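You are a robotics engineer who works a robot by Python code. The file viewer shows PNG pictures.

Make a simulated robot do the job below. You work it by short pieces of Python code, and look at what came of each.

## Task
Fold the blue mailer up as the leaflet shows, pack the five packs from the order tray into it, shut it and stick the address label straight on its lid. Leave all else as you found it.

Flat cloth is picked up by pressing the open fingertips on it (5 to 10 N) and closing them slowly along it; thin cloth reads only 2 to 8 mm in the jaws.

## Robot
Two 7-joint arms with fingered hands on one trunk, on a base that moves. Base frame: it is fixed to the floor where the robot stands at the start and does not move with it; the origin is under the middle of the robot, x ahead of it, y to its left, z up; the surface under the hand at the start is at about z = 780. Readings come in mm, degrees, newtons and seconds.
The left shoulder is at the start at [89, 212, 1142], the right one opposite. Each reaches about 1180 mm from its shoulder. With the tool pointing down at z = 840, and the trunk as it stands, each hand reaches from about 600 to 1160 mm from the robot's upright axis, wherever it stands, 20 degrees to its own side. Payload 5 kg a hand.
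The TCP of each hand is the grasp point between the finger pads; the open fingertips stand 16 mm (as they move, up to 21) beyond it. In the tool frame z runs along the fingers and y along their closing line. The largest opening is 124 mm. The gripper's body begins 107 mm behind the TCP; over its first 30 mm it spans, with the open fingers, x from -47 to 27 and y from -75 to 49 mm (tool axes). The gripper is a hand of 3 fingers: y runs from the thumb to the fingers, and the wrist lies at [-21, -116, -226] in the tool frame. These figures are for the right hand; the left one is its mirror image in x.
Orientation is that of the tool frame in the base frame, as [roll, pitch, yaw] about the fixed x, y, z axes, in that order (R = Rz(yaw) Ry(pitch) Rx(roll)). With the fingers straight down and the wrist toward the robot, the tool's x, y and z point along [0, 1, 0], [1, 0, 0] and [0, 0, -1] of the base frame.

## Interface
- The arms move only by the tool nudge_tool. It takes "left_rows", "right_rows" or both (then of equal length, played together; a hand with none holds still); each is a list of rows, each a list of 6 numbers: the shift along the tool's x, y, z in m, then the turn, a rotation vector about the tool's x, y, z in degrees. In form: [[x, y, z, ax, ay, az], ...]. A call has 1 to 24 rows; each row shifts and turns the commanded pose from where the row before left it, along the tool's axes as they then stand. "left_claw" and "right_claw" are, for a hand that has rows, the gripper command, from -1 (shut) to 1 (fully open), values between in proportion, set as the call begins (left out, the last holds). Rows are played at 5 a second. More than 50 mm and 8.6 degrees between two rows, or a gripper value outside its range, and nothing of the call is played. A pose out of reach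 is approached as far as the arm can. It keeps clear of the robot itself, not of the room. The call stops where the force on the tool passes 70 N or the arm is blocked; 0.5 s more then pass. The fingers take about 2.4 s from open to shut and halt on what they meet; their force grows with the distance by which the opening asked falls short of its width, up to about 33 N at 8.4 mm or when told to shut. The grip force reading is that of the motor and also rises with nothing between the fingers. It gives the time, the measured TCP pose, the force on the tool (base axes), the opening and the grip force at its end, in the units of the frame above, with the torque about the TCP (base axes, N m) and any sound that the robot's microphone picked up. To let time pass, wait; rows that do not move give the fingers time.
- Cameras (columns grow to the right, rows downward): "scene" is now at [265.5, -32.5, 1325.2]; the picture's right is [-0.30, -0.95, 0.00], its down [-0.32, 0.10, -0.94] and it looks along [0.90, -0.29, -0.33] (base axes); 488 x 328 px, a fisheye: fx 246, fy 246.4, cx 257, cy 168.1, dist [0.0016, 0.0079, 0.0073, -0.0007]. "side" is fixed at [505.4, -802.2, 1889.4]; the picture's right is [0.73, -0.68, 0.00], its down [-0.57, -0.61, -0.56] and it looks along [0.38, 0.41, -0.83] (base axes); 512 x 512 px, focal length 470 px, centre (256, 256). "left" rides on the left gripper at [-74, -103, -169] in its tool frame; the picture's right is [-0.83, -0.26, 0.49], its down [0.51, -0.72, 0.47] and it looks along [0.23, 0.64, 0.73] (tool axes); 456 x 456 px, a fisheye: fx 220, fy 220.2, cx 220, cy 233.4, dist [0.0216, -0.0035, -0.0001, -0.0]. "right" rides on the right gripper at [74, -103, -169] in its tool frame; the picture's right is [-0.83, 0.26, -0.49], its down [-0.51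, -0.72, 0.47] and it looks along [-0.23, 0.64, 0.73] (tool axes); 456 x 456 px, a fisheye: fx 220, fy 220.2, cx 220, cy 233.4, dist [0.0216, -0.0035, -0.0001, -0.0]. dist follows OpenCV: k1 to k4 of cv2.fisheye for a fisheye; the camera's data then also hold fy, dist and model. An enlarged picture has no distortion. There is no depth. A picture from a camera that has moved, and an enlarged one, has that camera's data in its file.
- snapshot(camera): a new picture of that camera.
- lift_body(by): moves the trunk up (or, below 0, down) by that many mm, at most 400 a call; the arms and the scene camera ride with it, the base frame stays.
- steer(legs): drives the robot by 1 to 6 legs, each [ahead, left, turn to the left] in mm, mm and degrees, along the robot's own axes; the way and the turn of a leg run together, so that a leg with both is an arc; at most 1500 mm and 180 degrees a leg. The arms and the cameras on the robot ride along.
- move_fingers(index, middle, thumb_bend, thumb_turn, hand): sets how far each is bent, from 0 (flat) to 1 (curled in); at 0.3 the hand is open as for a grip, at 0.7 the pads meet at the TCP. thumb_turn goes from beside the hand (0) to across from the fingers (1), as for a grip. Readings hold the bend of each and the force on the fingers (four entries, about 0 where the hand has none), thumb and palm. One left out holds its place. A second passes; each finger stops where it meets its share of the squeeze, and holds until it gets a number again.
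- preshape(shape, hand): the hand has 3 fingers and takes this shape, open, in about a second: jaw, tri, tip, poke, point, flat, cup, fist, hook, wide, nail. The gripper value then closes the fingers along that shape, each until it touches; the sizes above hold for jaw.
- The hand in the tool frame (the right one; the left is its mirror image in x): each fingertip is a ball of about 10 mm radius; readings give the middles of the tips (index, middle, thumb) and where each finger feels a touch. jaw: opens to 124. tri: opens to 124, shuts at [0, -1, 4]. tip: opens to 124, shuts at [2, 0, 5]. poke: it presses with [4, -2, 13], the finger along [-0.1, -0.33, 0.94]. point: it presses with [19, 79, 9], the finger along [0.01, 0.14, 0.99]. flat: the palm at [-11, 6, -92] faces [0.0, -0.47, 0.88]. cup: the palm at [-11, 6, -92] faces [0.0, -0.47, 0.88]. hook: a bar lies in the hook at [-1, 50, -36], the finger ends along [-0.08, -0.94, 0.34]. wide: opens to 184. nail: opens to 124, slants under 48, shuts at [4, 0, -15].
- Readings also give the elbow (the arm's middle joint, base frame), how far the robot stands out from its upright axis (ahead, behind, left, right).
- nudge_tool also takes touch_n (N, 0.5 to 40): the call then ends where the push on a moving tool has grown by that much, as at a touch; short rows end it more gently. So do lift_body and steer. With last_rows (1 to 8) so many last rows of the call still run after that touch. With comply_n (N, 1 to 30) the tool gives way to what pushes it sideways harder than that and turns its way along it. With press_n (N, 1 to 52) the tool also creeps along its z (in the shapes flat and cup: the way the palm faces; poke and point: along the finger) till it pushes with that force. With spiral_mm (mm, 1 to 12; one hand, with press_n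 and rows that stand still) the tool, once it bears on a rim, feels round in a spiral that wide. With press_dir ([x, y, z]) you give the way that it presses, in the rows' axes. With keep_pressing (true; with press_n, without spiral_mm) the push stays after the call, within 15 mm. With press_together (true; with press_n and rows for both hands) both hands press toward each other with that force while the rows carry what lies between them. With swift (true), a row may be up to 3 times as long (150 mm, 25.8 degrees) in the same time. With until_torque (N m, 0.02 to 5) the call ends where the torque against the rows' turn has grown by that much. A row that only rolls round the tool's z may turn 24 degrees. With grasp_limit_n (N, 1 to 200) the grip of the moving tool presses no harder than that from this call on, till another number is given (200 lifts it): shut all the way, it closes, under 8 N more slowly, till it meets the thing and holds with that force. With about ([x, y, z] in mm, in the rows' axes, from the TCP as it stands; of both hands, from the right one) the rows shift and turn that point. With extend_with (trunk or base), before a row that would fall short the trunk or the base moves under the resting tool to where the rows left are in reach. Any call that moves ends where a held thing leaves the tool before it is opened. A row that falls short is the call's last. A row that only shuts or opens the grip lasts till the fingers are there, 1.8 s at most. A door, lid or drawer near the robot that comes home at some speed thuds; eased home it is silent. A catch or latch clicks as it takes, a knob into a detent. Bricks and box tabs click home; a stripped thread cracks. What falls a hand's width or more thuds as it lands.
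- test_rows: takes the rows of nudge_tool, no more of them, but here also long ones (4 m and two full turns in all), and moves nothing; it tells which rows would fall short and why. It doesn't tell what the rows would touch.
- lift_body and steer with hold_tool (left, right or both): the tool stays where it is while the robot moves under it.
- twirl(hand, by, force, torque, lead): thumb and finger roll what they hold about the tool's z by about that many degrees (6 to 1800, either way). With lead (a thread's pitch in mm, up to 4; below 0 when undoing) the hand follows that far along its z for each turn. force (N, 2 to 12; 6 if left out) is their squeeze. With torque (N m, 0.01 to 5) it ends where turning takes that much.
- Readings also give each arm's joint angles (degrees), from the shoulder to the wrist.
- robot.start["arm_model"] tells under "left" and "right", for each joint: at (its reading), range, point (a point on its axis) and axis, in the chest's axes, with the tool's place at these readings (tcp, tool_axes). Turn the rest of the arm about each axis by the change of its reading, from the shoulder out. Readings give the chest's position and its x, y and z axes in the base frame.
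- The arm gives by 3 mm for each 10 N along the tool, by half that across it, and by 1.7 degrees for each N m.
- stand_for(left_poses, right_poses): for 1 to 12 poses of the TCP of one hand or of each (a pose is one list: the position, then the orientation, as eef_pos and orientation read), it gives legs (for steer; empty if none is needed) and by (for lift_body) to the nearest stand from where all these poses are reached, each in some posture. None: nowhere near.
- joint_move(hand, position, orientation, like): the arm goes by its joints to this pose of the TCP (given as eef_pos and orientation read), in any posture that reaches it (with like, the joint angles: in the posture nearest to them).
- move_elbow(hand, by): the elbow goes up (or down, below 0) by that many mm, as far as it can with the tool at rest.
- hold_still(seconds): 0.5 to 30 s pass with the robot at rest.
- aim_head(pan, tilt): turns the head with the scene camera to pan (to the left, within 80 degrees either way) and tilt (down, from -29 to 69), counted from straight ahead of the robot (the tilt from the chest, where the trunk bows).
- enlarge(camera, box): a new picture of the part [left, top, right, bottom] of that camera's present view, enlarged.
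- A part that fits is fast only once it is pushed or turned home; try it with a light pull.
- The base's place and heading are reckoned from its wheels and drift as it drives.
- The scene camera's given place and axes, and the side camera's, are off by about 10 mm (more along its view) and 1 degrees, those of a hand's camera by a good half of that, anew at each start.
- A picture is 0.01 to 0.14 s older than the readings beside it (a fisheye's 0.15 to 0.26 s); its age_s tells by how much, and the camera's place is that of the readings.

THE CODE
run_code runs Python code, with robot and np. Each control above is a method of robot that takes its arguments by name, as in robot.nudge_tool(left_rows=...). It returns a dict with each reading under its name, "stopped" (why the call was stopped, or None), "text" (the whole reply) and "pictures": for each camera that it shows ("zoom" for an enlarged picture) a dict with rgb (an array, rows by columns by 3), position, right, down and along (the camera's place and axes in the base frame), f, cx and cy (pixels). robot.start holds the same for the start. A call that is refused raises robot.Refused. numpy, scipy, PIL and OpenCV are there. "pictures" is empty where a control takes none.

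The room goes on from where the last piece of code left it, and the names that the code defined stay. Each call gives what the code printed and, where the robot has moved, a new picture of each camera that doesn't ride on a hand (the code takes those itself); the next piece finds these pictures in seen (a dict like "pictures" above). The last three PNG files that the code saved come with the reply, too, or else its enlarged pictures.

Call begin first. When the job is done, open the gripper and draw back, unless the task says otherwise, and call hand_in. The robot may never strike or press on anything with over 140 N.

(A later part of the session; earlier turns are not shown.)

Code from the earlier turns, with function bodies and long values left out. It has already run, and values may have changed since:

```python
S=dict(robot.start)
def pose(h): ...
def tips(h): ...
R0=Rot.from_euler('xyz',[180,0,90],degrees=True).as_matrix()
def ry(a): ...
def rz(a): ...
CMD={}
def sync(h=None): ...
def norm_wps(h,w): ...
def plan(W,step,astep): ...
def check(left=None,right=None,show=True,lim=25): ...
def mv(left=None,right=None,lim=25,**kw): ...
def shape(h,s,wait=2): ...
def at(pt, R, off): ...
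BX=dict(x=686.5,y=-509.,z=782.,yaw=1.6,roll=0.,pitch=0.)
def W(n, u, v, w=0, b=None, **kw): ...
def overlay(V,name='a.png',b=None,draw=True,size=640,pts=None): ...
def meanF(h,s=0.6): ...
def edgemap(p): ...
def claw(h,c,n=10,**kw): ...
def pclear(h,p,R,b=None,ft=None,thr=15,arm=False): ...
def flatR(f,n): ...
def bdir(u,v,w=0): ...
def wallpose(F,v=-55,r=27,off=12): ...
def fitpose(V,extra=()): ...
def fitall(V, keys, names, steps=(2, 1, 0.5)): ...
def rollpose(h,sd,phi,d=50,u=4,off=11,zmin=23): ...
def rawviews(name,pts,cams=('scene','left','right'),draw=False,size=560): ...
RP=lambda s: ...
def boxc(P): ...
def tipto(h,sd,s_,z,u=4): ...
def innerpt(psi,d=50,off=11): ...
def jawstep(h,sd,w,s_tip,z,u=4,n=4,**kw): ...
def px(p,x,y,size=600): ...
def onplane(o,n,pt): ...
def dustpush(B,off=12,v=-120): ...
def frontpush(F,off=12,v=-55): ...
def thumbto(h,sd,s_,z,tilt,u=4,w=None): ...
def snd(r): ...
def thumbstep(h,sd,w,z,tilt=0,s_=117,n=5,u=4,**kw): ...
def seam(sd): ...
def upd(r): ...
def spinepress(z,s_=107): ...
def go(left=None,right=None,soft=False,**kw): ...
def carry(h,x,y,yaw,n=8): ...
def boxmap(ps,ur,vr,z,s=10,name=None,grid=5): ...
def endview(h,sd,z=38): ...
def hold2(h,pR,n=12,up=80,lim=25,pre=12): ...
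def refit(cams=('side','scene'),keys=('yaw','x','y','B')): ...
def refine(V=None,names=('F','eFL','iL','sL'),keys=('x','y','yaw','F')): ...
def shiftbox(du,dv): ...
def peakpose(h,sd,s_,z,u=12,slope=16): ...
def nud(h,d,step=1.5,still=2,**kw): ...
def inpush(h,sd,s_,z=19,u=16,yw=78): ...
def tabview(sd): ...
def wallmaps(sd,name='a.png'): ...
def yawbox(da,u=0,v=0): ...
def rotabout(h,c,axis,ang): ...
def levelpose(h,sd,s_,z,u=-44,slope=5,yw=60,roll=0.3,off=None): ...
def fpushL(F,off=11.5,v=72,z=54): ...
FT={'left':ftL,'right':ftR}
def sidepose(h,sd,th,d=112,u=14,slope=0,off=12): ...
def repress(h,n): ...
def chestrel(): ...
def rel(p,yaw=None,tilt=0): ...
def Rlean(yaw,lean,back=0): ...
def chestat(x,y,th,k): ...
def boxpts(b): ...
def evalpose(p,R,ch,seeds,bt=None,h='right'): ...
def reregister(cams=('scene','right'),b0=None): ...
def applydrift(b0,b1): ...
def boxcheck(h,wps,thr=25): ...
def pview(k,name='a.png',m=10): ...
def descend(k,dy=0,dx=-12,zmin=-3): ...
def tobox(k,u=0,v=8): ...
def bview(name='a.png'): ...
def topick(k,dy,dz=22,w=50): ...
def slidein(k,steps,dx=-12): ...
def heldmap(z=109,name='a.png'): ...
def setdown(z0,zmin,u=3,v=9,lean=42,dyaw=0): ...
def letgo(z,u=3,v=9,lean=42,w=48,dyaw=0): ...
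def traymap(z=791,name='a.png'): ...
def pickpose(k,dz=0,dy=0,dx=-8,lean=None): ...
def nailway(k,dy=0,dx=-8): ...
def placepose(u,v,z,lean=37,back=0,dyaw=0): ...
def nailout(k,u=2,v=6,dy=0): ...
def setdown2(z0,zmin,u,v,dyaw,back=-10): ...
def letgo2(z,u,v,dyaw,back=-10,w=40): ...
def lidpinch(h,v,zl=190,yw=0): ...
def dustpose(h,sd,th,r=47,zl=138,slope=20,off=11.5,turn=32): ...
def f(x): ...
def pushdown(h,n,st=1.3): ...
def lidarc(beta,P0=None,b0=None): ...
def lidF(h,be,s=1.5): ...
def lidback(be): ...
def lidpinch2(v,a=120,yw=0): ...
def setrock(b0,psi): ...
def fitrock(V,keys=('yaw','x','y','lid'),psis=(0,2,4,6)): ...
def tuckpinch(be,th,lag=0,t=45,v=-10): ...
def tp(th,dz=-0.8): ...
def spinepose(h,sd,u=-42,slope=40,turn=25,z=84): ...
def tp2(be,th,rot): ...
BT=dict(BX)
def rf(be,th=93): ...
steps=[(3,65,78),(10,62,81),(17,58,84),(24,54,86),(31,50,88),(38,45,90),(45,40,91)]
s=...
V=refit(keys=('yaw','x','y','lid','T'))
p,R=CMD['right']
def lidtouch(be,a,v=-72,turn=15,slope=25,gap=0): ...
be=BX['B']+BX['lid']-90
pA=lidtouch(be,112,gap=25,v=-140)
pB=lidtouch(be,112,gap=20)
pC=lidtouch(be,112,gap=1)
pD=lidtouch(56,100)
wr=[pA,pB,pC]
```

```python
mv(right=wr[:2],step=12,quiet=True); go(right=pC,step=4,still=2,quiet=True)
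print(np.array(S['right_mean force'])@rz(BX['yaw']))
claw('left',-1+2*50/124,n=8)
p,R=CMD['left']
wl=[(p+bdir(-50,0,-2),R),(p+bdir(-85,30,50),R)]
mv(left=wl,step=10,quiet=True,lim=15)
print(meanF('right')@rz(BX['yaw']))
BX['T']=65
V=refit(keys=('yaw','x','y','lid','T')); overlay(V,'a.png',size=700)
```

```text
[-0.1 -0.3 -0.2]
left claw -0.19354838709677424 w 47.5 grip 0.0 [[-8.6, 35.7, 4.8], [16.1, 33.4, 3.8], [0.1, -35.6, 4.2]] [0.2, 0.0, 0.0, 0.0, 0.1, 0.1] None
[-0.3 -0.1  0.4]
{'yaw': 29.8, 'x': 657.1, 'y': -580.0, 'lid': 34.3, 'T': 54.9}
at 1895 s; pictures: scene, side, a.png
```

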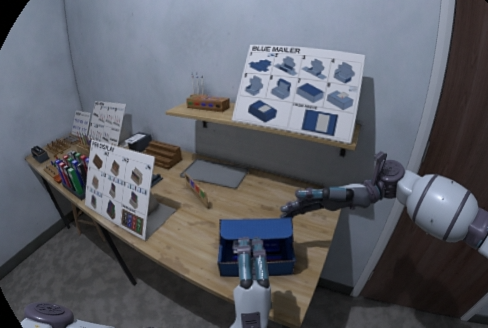

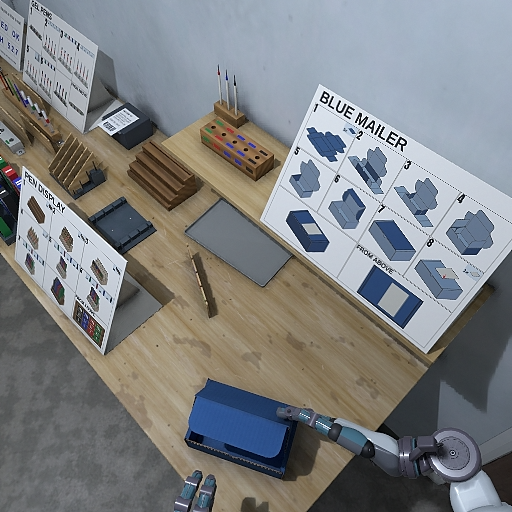

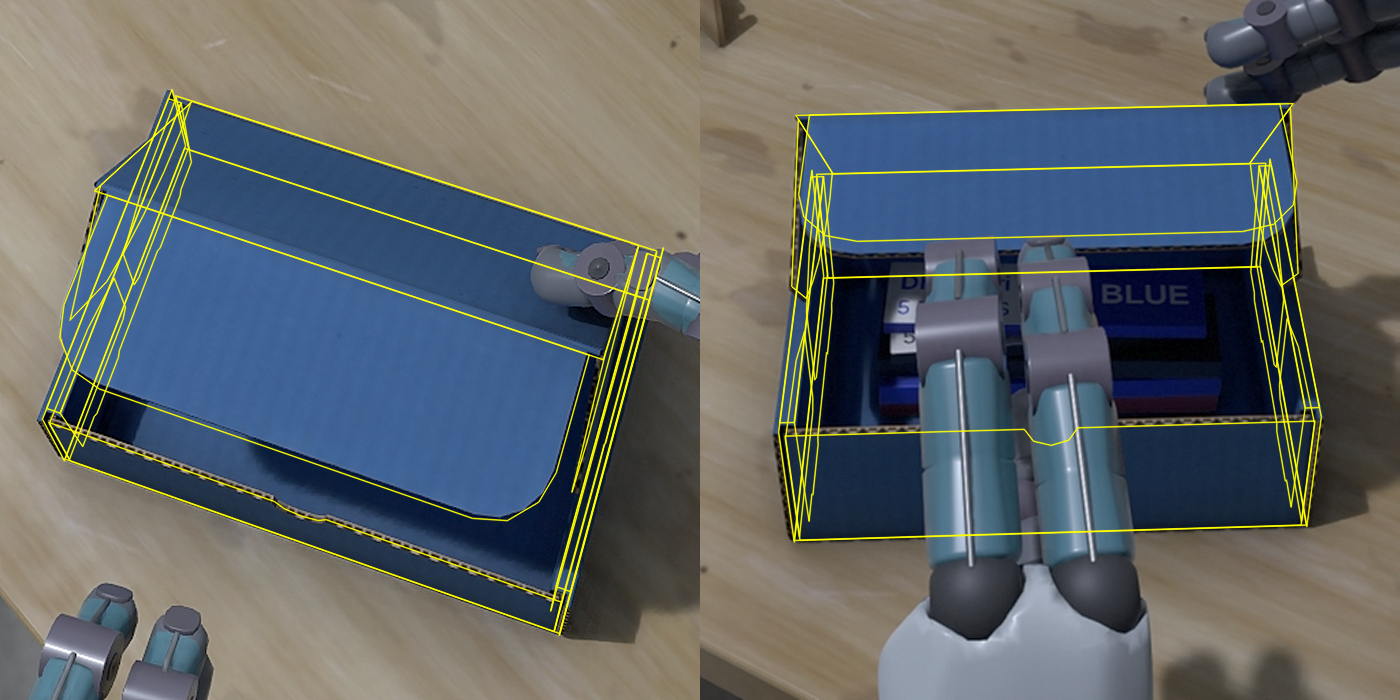

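```python
BX['T']=64
def clampR(tilt=30,turn=0):
    z=np.array([0,-np.cos(np.radians(tilt)),-np.sin(np.radians(tilt))]); y=np.array([1.,0,0]); 
    return rz(BX['yaw']+turn)@np.stack([np.cross(y,z),y,z],1)
Rc=clampR()
p,R=CMD['left']
st=(W('base',-60,210,150),Rc)
wl=[(p+bdir(0,90,50),R),st]
print(check(left=wl),boxcheck('left',wl,thr=50))
fin=(W('base',0,80,35),Rc)
print(check(left=wl+[(W('base',0,160,82),Rc),fin]))
```

```text
check: every row is in reach {} {'left': (array([ 108.,   71., -111.,  113.,   -1.,    4.,  146.]), 0, array([ -96., -235., 1217.]))}
True {}
check: every row is in reach {('left', 'table'): (46, 'palm')} {'left': (array([ 86.,  52., -93., 100.,  -5.,  -4., 144.]), 0, array([  31., -261., 1092.]))}
True
at 1895 s; pictures: scene, side
```

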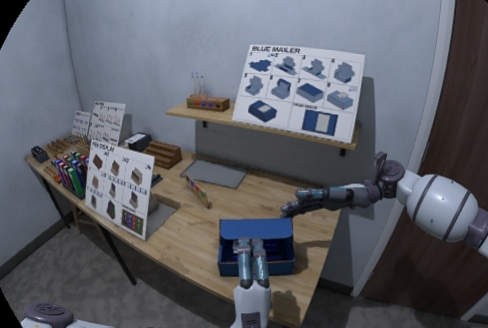

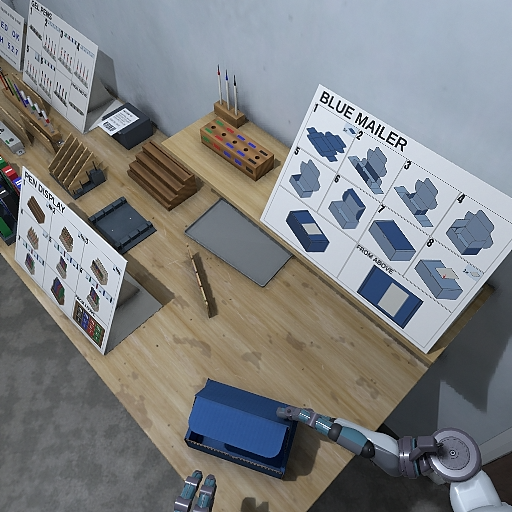

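```python
mv(left=wl,step=20,astep=5,quiet=True)
print(S['left_joint angles'],S['left_elbow'],pose('left')[0]-CMD['left'][0])
shape('left','wide',1)
for c in (0.8,0.6,0.5,1):
    claw('left',c,n=5)
```

```text
[109.1, 71.1, -111.7, 113.0, 4.9, 4.1, 141.0] [-96.4, -236.0, 1219.2] [-0.7  0.1 -0.9]
left wide [[-7.4, 101.1, -18.8], [16.3, 101.9, -18.0], [-0.3, -103.0, -20.3]]
left claw 0.8 w 166.2 grip 0.0 [[-9.2, 92.5, -10.0], [14.7, 92.8, -8.3], [0.2, -94.1, -10.1]] [0.0, 0.0, 0.0, 0.1, 0.1, 0.1] None
left claw 0.6 w 145.2 grip 0.1 [[-9.5, 83.4, -2.7], [15.1, 83.0, -1.7], [-0.6, -84.2, -4.6]] [0.0, 0.0, 0.0, 0.0, 0.1, 0.0] None
left claw 0.5 w 138.3 grip 0.0 [[-9.3, 77.7, -0.1], [15.2, 78.0, 1.4], [-0.5, -79.5, -2.1]] [0.1, 0.0, 0.1, 0.1, 0.0, 0.0] None
left claw 1 w 183.0 grip 0.0 [[-9.7, 100.5, -19.0], [16.7, 101.6, -18.4], [0.9, -102.7, -18.8]] [0.1, 0.1, 0.0, 0.1, 0.1, 0.0] None
at 1911 s; pictures: scene, side
```

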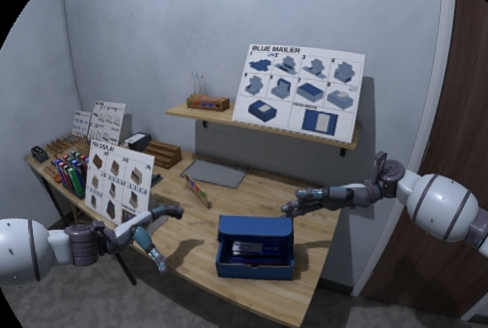

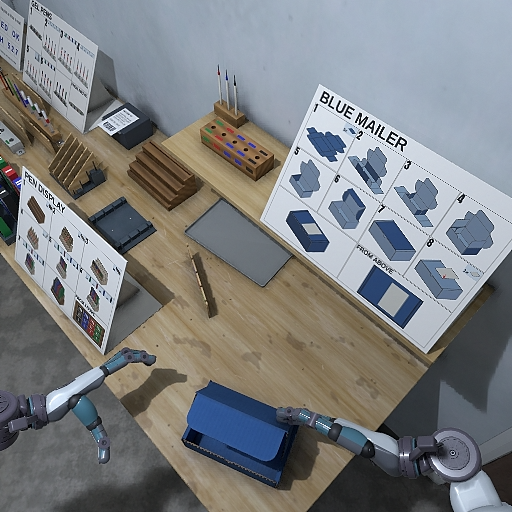

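```python
BX.update(yaw=25,lid=29); p=np.array([BX['x'],BX['y'],0])+bdir(-8,3,0); BX['x'],BX['y']=p[0],p[1]
V=refit(keys=('yaw','x','y','lid','T')); overlay(V,'a.png',size=760); overlay(V,'b.png',size=760,draw=False); print(S['right_finger forces'])
```

```text
{'yaw': 24.8, 'x': 646.9, 'y': -585.9, 'lid': 28.7, 'T': 55.8}
[0.1, 0.1, 0.1, 0.0, 0.1, 0.0]
at 1911 s; pictures: a.png, b.png
```

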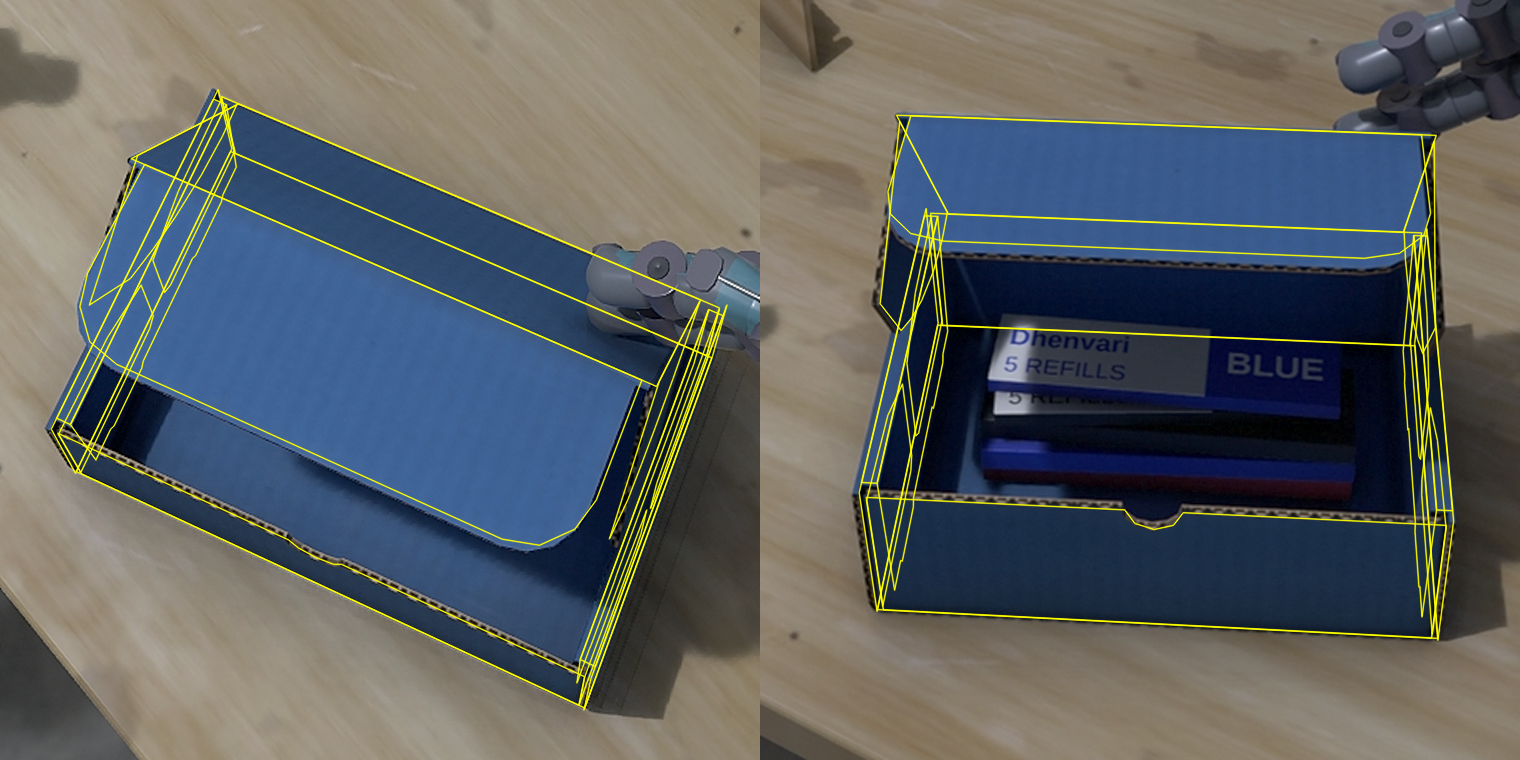

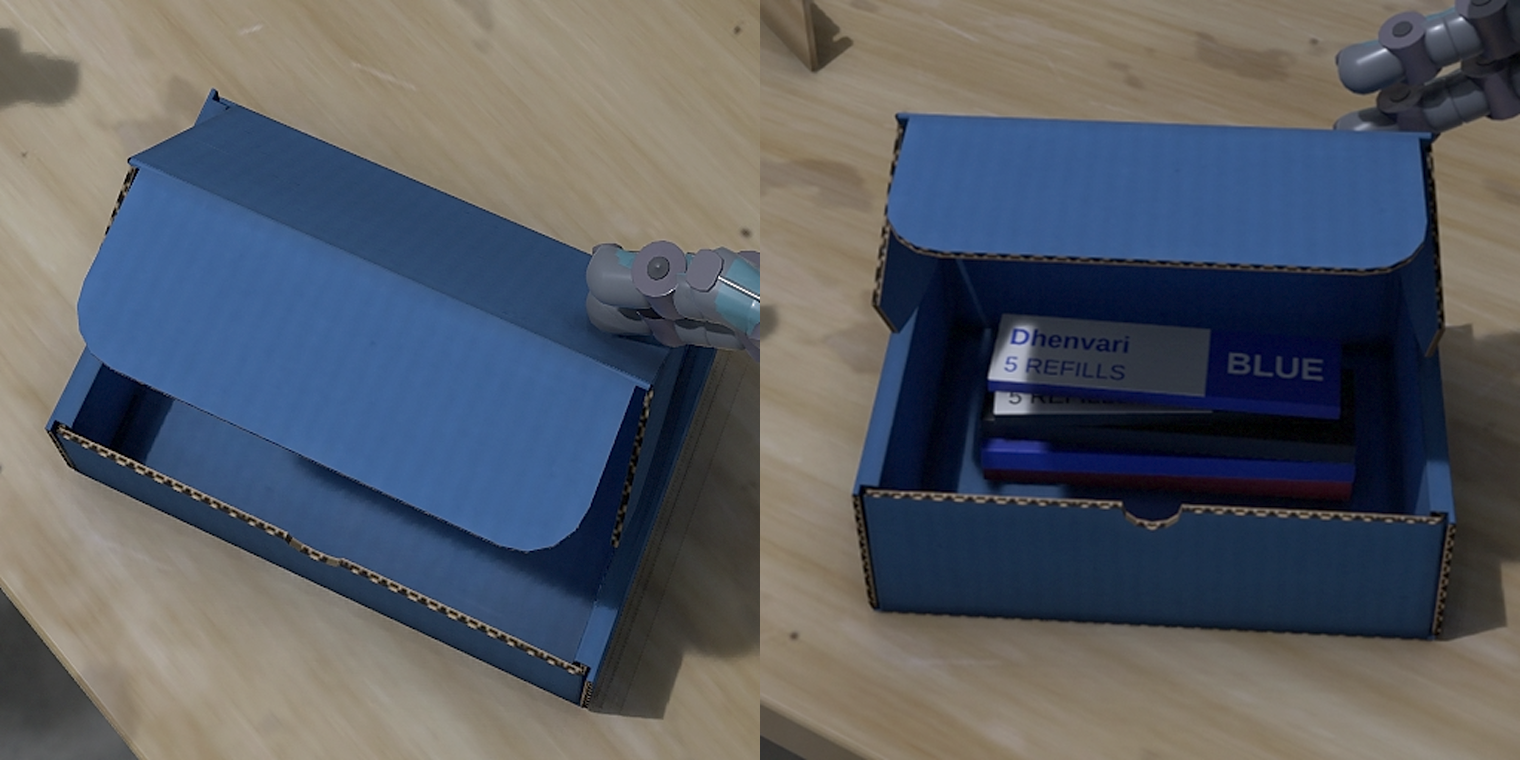

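```python
BX['T']=62
p,R=CMD['right']
go(right=[(p+bdir(15,0,15),R),(p+bdir(15,-90,50),R)],step=10,quiet=True)
V=refit(keys=('yaw','x','y','lid'))
Rc=clampR(); fin=(W('base',0,84,40),Rc)
pre=(fin[0]-Rc[:,2]*70,Rc)
mv(left=pre,step=15,astep=4,quiet=True)
r=go(left=fin,step=5,touch_n=5,quiet=True,soft=True); print(r['stopped'],S['left_contact_force'],boxc(tips('left')).round(0),S['left_joint angles'])
Z=rawviews('a.png',[W('base',u,v,z) for u in(-110,110) for v in(60,200) for z in(0,100)],cams=('side','scene','left'),size=590)
```

```text
{'yaw': 24.6, 'x': 646.9, 'y': -585.9, 'lid': 28.7}
None [-0.1, -0.3, 0.4] [[  99.   94.   55.]
 [ 100.  106.   32.]
 [-104.  100.   49.]] [90.6, 51.8, -98.0, 97.7, 3.4, 3.5, 135.8]
at 1920 s; pictures: scene, side, a.png
```

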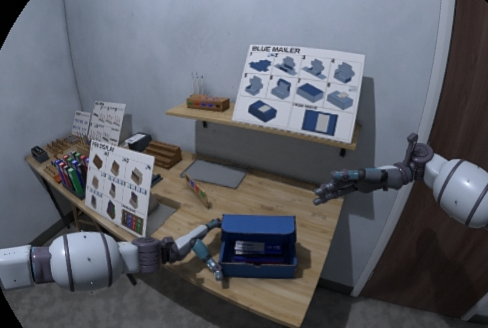

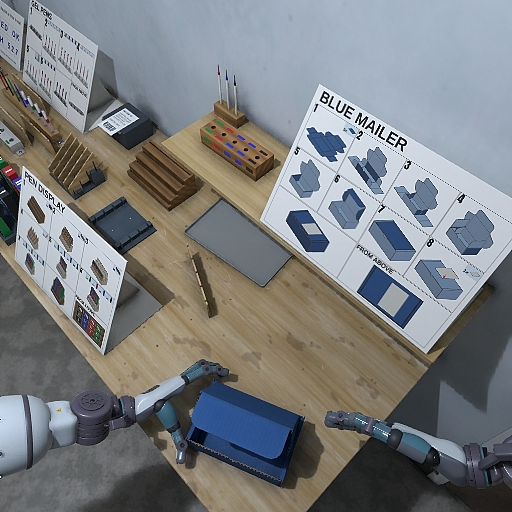

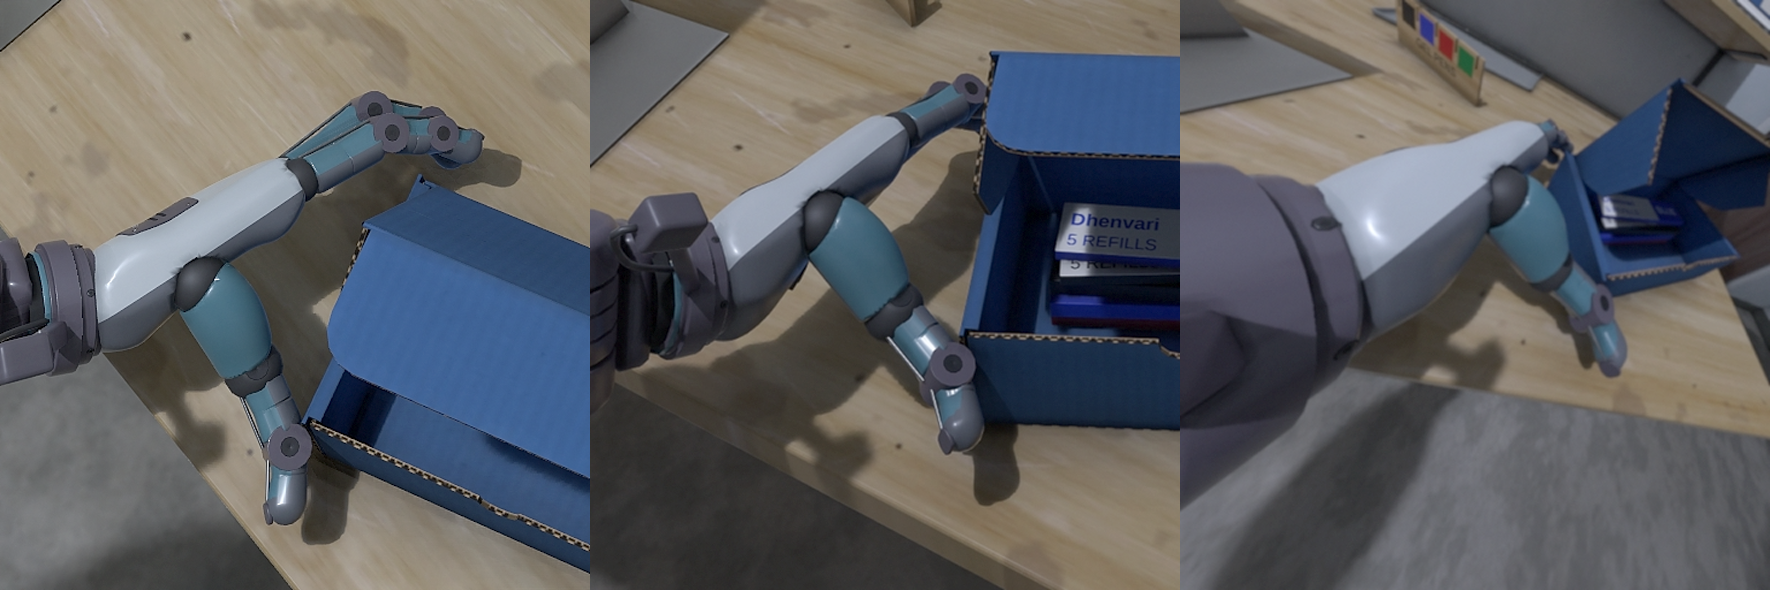

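```python
Rc=clampR(turn=-9); fin=(W('base',-4,86,38),Rc)
go(left=fin,step=4,astep=2,quiet=True)
claw('left',0.72,n=6,grasp_limit_n=6)
print(boxc(tips('left')).round(0),S['left_contact_force'],S['left_touch'] if 'left_touch' in S else None)
Z=rawviews('a.png',[W('base',u,v,z) for u in(-110,110) for v in(60,170) for z in(0,100)],cams=('side','scene','right'),size=590)
```

```text
left claw 0.72 w 157.4 grip 0.1 [[-9.1, 89.5, -7.8], [14.8, 88.0, -5.7], [0.7, -88.3, -9.0]] [1.0, 0.0, 0.0, 0.1, 0.0, 0.1] None
[[ 84.  73.  49.]
 [ 84.  83.  27.]
 [-91. 107.  41.]] [0.7, 0.5, 0.2] [[-12.2, 66.4, -46.5], None, None]
at 1924 s; pictures: scene, side, a.png
```

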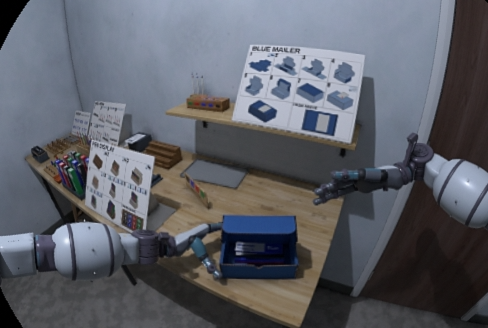

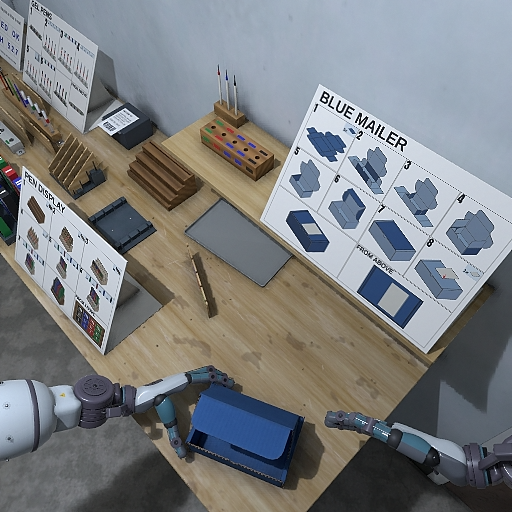

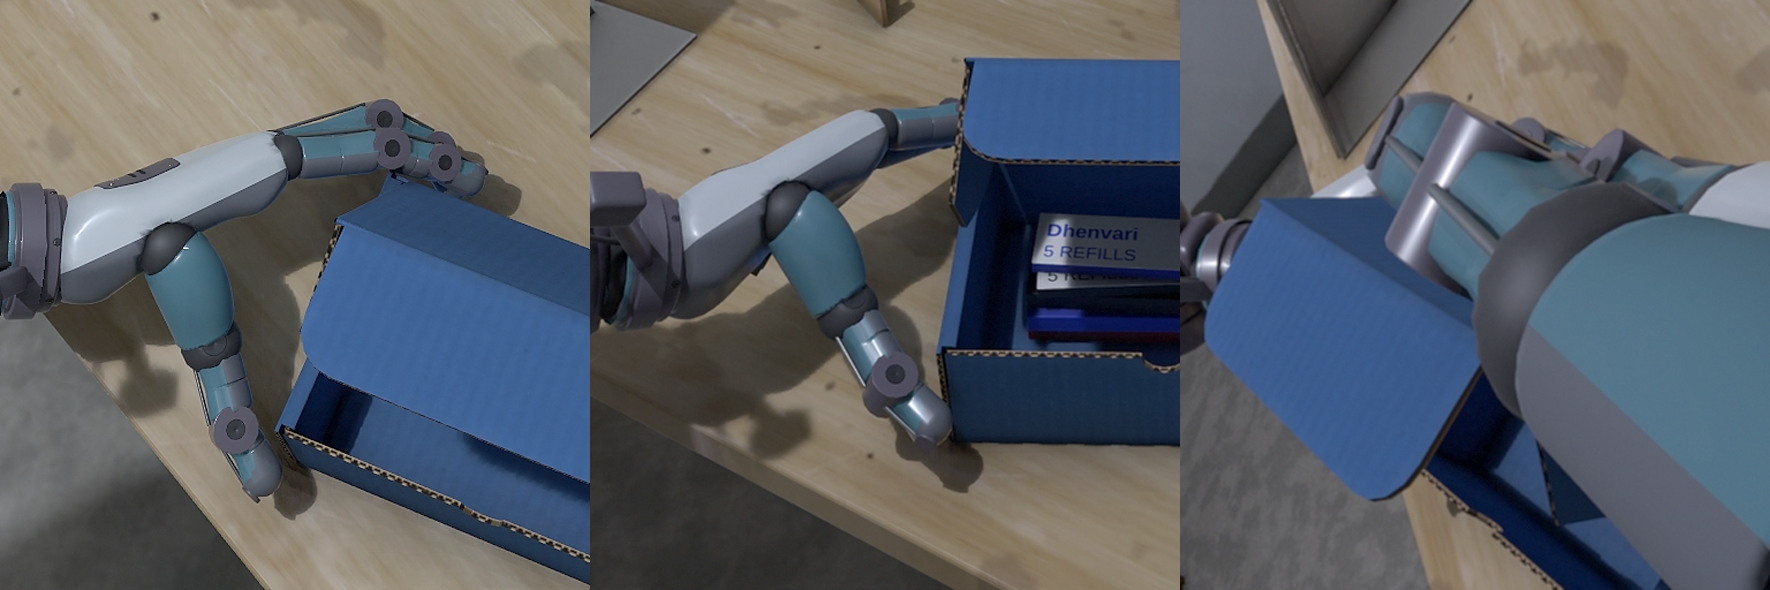

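```python
Rc=clampR(tilt=23,turn=-6); fin=(W('base',-2,89,36),Rc)
print(check(left=fin,lim=15))
go(left=fin,step=3,astep=2,quiet=True)
claw('left',0.3,n=10,grasp_limit_n=5)
print(boxc(tips('left')).round(0),S['left_contact_force'],S['left_touch'] if 'left_touch' in S else None)
V=refit(keys=('yaw','x','y','lid','B')); overlay(V,'b.png',size=700)
Z=rawviews('a.png',[W('base',u,v,z) for u in(-110,110) for v in(60,170) for z in(0,100)],cams=('side','scene'),size=700)
```

```text
check: every row is in reach {('left', 'table'): (36, 'palm')} {'left': (array([ 88.,  51., -96.,  91.,   5.,  17., 134.]), 0, array([  45., -264., 1094.]))}
True
left claw 0.3 w 137.6 grip 5.2 [[-9.0, 72.4, 3.3], [15.4, 72.9, 2.9], [0.3, -80.1, -3.3]] [0.6, 0.0, 0.0, 0.0, 0.3, 0.0] stopped in row 2 (left hand): the held thing left the tool; the commanded pose is now the measured one
[[ 69.  75.  43.]
 [ 70.  84.  20.]
 [-82. 100.  38.]] [0.0, 0.4, 0.2] [[-12.3, 55.0, -28.8], None, None]
{'yaw': 31.2, 'x': 653.5, 'y': -600.5, 'lid': 26.5, 'B': 91.2}
at 1927 s; pictures: scene, side, b.png, a.png
```

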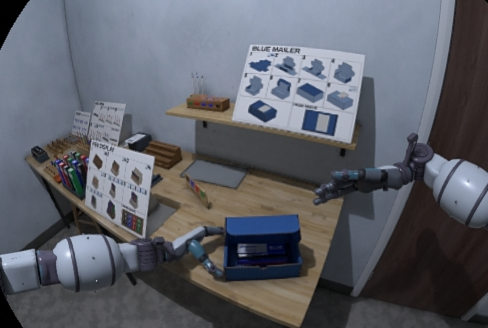

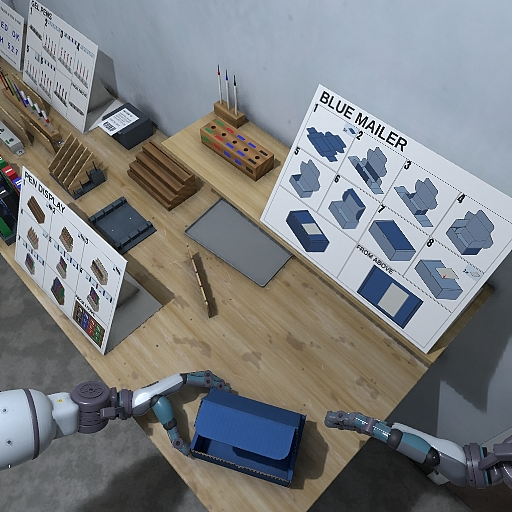

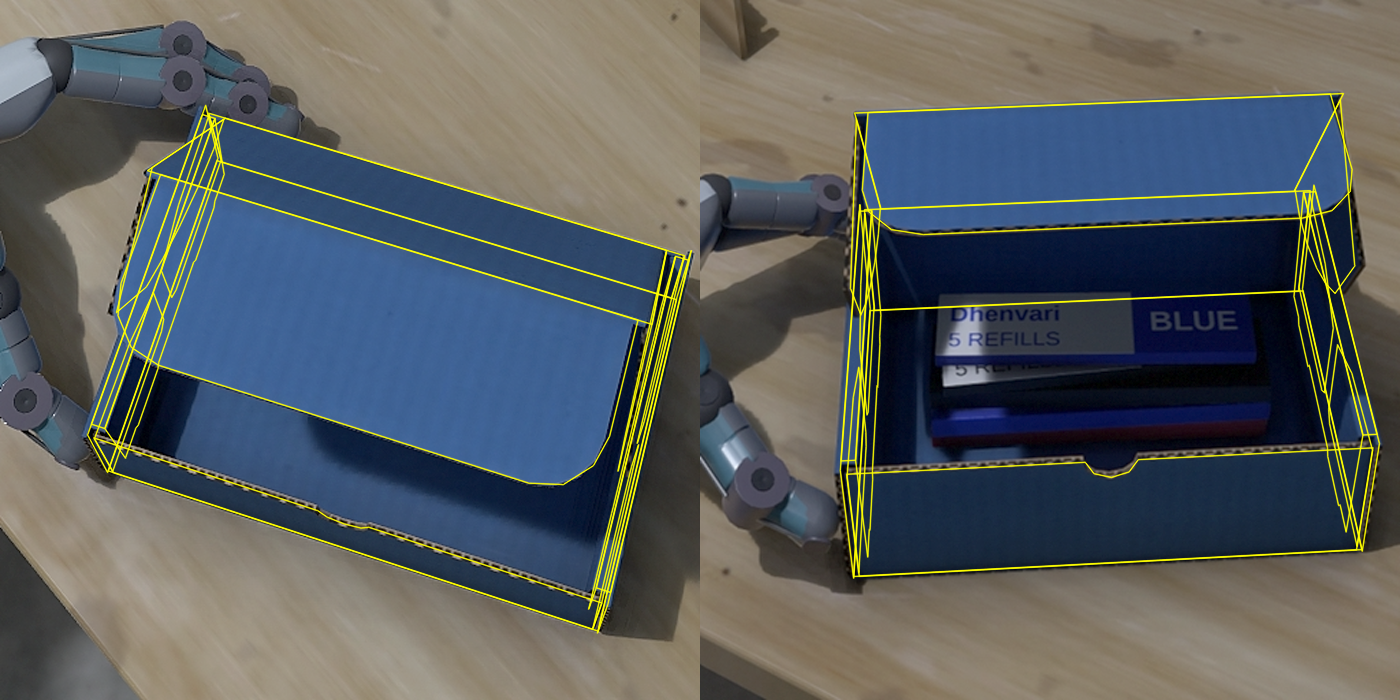

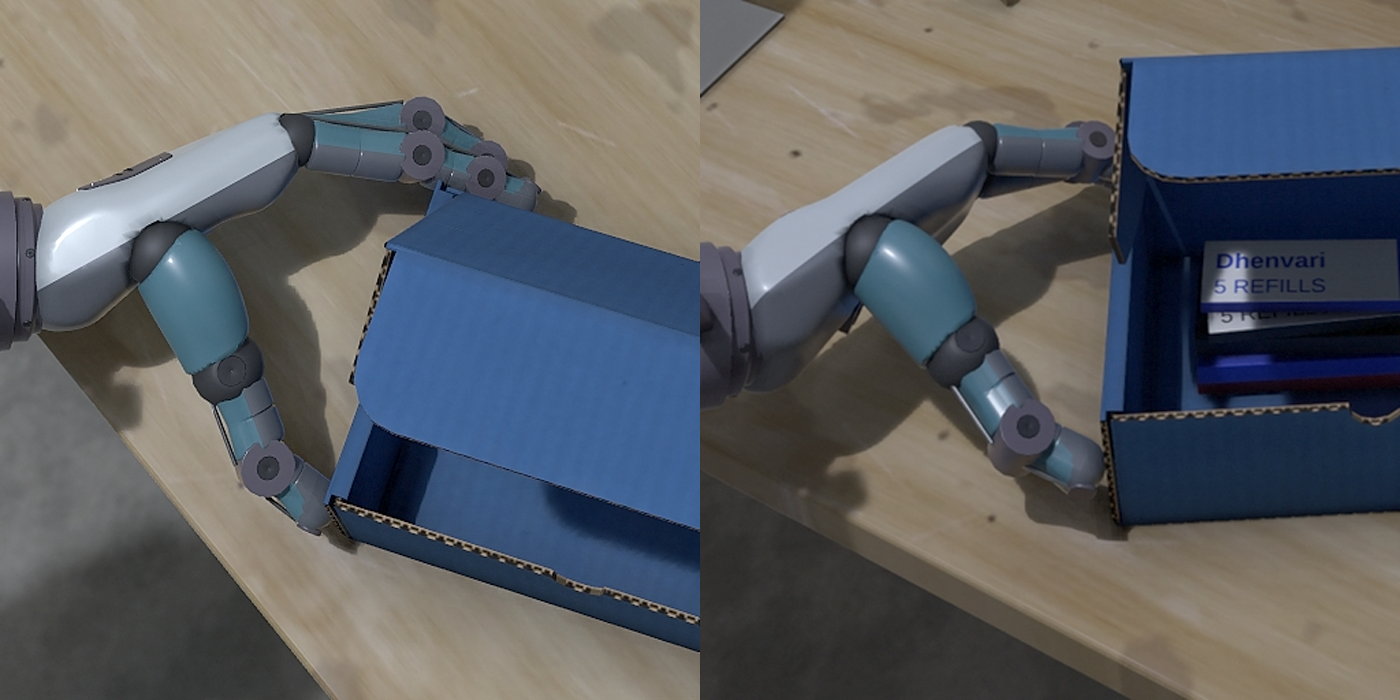

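```python
sync('left')
claw('left',0.62,n=5,grasp_limit_n=200)
print(S['left_bend'])
V=refit(keys=('yaw','x','y','lid','B'))
print(boxc(tips('left')).round(0))
r=upd(robot.move_fingers(thumb_bend=0.0,hand='left')); upd(robot.hold_still(seconds=0.7)); print(S['left_bend'],S['left_fingertips'],boxc(tips('left')).round(0))
Z=rawviews('a.png',[W('base',u,v,z) for u in(-110,110) for v in(60,170) for z in(0,100)],cams=('side','scene'),size=700)
```

```text
left claw 0.62 w 148.8 grip 0.0 [[-8.9, 84.0, -3.6], [14.6, 84.1, -3.0], [-0.4, -85.2, -5.1]] [0.0, 0.1, 0.1, 0.0, 0.0, 0.0] None
[0.25, 0.25, 0.0, 1.0]
{'yaw': 31.6, 'x': 652.7, 'y': -601.2, 'lid': 26.5, 'B': 91.2}
[[ 93.  86.  45.]
 [ 95.  94.  23.]
 [-71. 128.  39.]]
[0.25, 0.25, 0.0, 1.0] [[-8.9, 84.0, -3.6], [14.6, 84.1, -3.0], [11.3, -94.1, -9.9]] [[ 93.  85.  45.]
 [ 95.  94.  23.]
 [-77. 139.  30.]]
at 1930 s; pictures: scene, side, a.png
```

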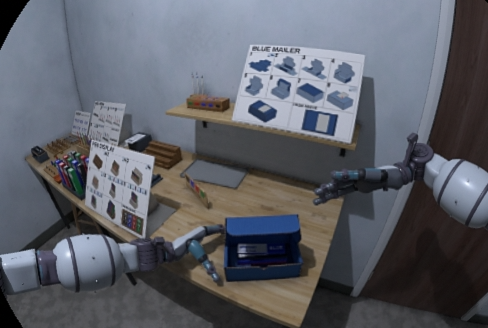

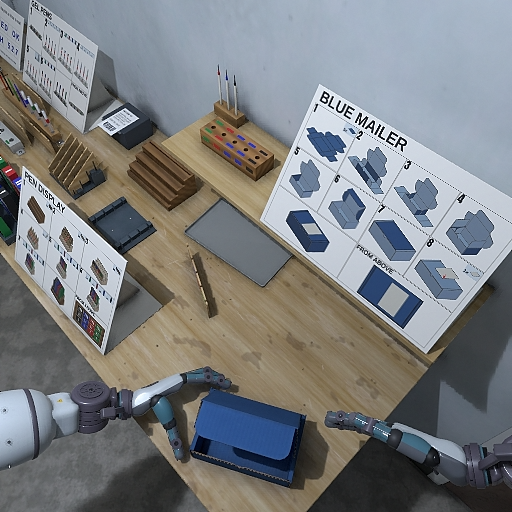

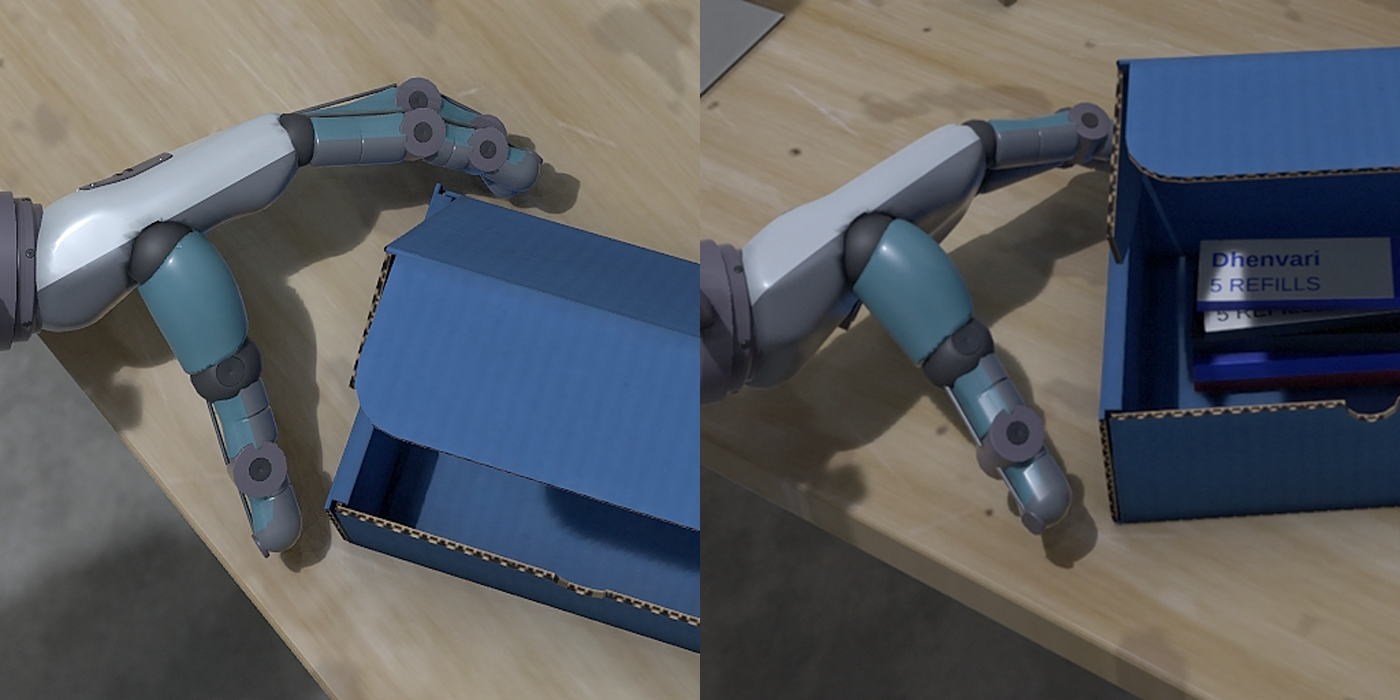

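```python
ftw=np.array(S['left_fingertips'])
Rb=clampR(tilt=22,turn=-26)
pb0=at(W('base',92,73,46),Rb,ftw[0]); pb=at(W('base',83,73,46),Rb,ftw[0])
print(check(left=[pb0,pb],lim=15), boxc(pb[0]+ftw@Rb.T).round(0))
mv(left=pb0,step=5,astep=3,quiet=True,lim=15)
go(left=pb,step=2,still=2,quiet=True); print(S['left_mean force'],S['left_finger forces'],S['left_touch'],boxc(tips('left')).round(0))
V=refit(keys=('yaw','x','y','lid','B'))
Z=rawviews('a.png',[W('base',u,v,z) for u in(-110,110) for v in(60,170) for z in(0,100)],cams=('side','scene','left'),size=590)
```

```text
check: every row is in reach {('left', 'board'): (59, 'wrist'), ('left', 'table'): (34, 'palm')} {'left': (array([  94.,   46., -104.,   82.,    3.,   34.,  137.]), 0, array([  90., -266., 1117.]))}
True [[ 83.  73.  46.]
 [ 87.  80.  24.]
 [-71. 163.  30.]]
[0.3, 0.5, 0.26] [0.1, 0.0, 0.1, 0.0, 0.0, 0.0] None [[ 83.  73.  45.]
 [ 87.  81.  23.]
 [-71. 164.  29.]]
{'yaw': 31.8, 'x': 652.7, 'y': -601.2, 'lid': 26.5, 'B': 91.2}
at 1933 s; pictures: scene, side, a.png
```

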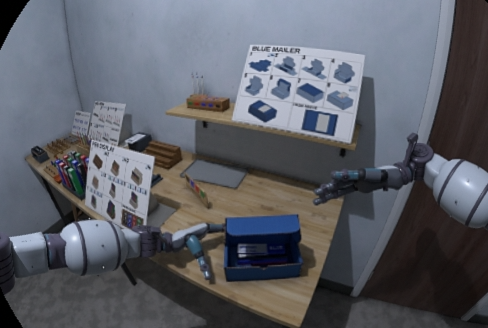

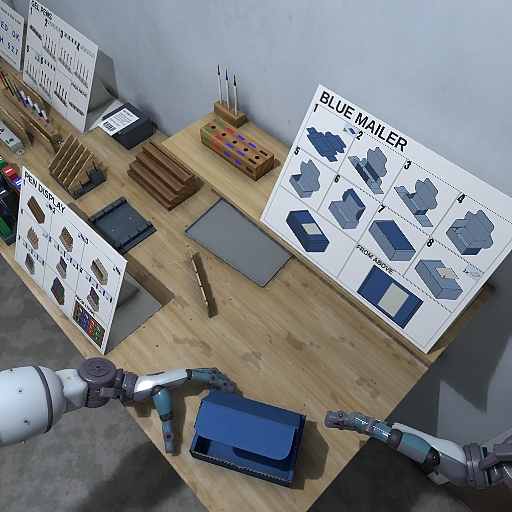

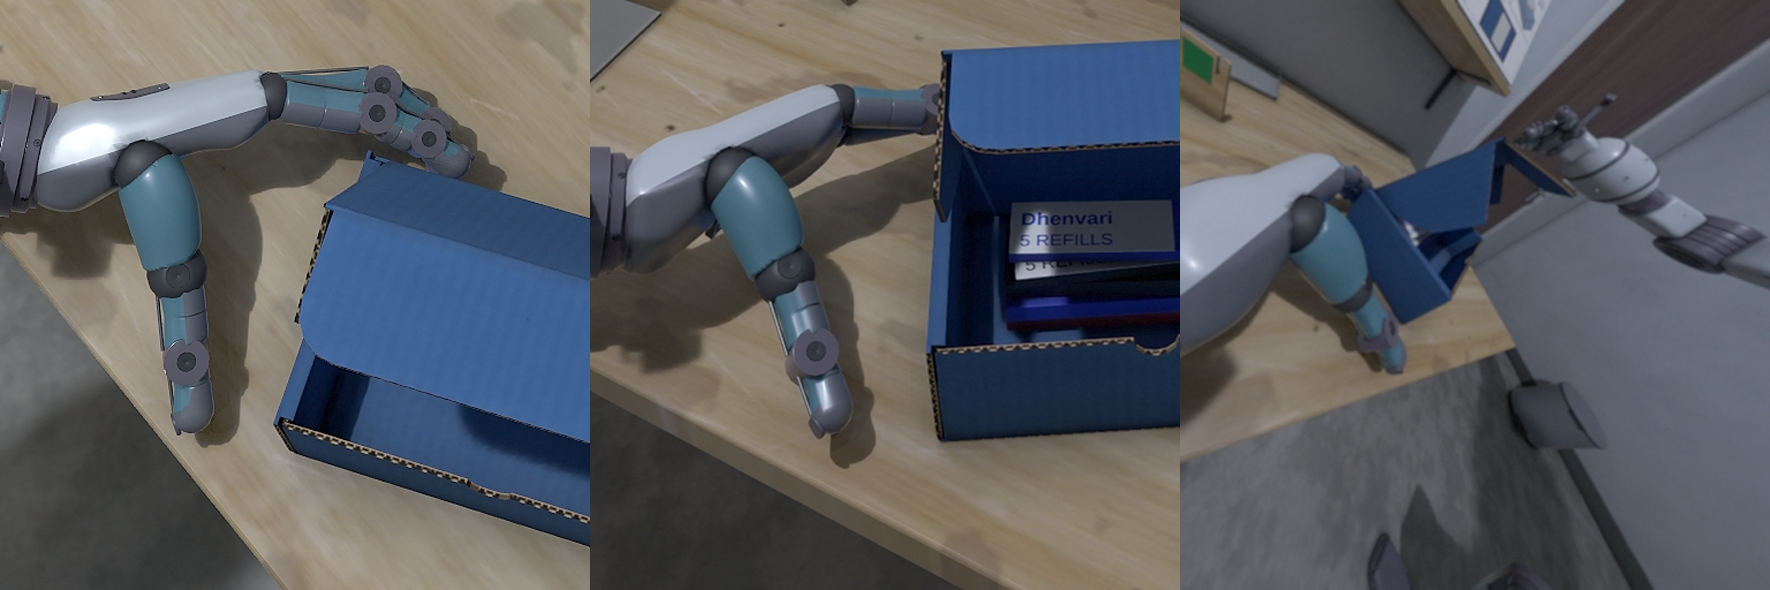

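```python
shape('right','jaw',1); claw('right',-1+2*62/124,n=7)
BT=dict(BX); CO=dict(off=12.7,offL=12.7)
def corner(be,th,t,w,v=52,gap=0,minpitch=0):
    b=dict(BT,lid=be+90-BT['B'],T=th)
    bc=lambda P:(np.array(P)-[BT['x'],BT['y'],782])@rz(BT['yaw'])
    Tb=bc(W('T',272.7+t,v,-CO['off']-gap,b=b)); A0=bc(W('lid',139,v,-CO['offL']-gap,b=b)); d=bc(W('lid',140,v,-CO['offL']-gap,b=b))-A0
    D=w+19.4; q=Tb-A0; al=q@d; h2=q@q-al*al
    a=al-np.sqrt(max(D*D-h2,0)); Fb=A0+a*d
    pit=np.degrees(np.arctan2(Fb[2]-Tb[2],Fb[0]-Tb[0]))-1.0
    pit=max(pit,minpitch)
    R=rz(BT['yaw'])@ry(-pit)@R0
    p,R=at(rz(BT['yaw'])@Tb+[BT['x'],BT['y'],782],R,[0,-(w/2+10.2),3.3])
    return (p,R),dict(a=round(a),pit=round(pit),T=Tb.round(0).tolist(),F=Fb.round(0).tolist())
seq=[(27.7,62,48,62),(35,66,48,62),(42,70,48,62),(48,75,48,62),(52,82,48,56),(54,90,47,50),(55,97,46,44),(57,103,44,39),(60,106,42,39),(63,106,42,39),(66,105,40,39)]
for s in seq: print(s,corner(*s)[1])
p0=corner(*seq[0],gap=6)[0]
wr=[(W('base',-60,-150,330),rz(BX['yaw']+15)@R0),(p0[0]+[0,0,60],p0[1]),p0]
print(check(right=wr+[corner(*s)[0] for s in seq]),boxcheck('right',wr[:2],thr=40))
```

```text
right jaw [[9.8, 71.9, 3.9], [-16.4, 72.7, 4.3], [-0.3, -71.6, 2.1]]
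right claw 0.0 w 61.6 grip 0.0 [[8.2, 40.7, 5.0], [-14.8, 41.7, 4.9], [0.2, -41.7, 2.5]] [0.0, 0.0, 0.0, 0.0, 0.1, 0.1] None
(27.7, 62, 48, 62) {'a': 103, 'pit': 0, 'T': [-43.0, 52.0, 202.0], 'F': [30.0, 52.0, 167.0]}
(35, 66, 48, 62) {'a': 102, 'pit': 0, 'T': [-59.0, 52.0, 184.0], 'F': [19.0, 52.0, 161.0]}
(42, 70, 48, 62) {'a': 101, 'pit': 0, 'T': [-72.0, 52.0, 164.0], 'F': [9.0, 52.0, 154.0]}
(48, 75, 48, 62) {'a': 99, 'pit': 0, 'T': [-80.0, 52.0, 145.0], 'F': [2.0, 52.0, 146.0]}
(52, 82, 48, 56) {'a': 105, 'pit': 12, 'T': [-82.0, 52.0, 129.0], 'F': [-8.0, 52.0, 146.0]}
(54, 90, 47, 50) {'a': 111, 'pit': 22, 'T': [-79.0, 52.0, 119.0], 'F': [-15.0, 52.0, 146.0]}
(55, 97, 46, 44) {'a': 120, 'pit': 35, 'T': [-75.0, 52.0, 113.0], 'F': [-24.0, 52.0, 150.0]}
(57, 103, 44, 39) {'a': 136, 'pit': 56, 'T': [-72.0, 52.0, 107.0], 'F': [-40.0, 52.0, 156.0]}
(60, 106, 42, 39) {'a': 120, 'pit': 45, 'T': [-71.0, 52.0, 100.0], 'F': [-31.0, 52.0, 142.0]}
(63, 106, 42, 39) {'a': 120, 'pit': 48, 'T': [-73.0, 52.0, 93.0], 'F': [-34.0, 52.0, 136.0]}
(66, 105, 40, 39) {'a': 115, 'pit': 44, 'T': [-74.0, 52.0, 88.0], 'F': [-33.0, 52.0, 129.0]}
check: every row is in reach {} {'right': (array([  97.,   32., -112.,  125.,  -21.,  -96.,  106.]), 0, array([  638., -1070.,  1106.]))}
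True {}
at 1938 s; pictures: scene, side
```

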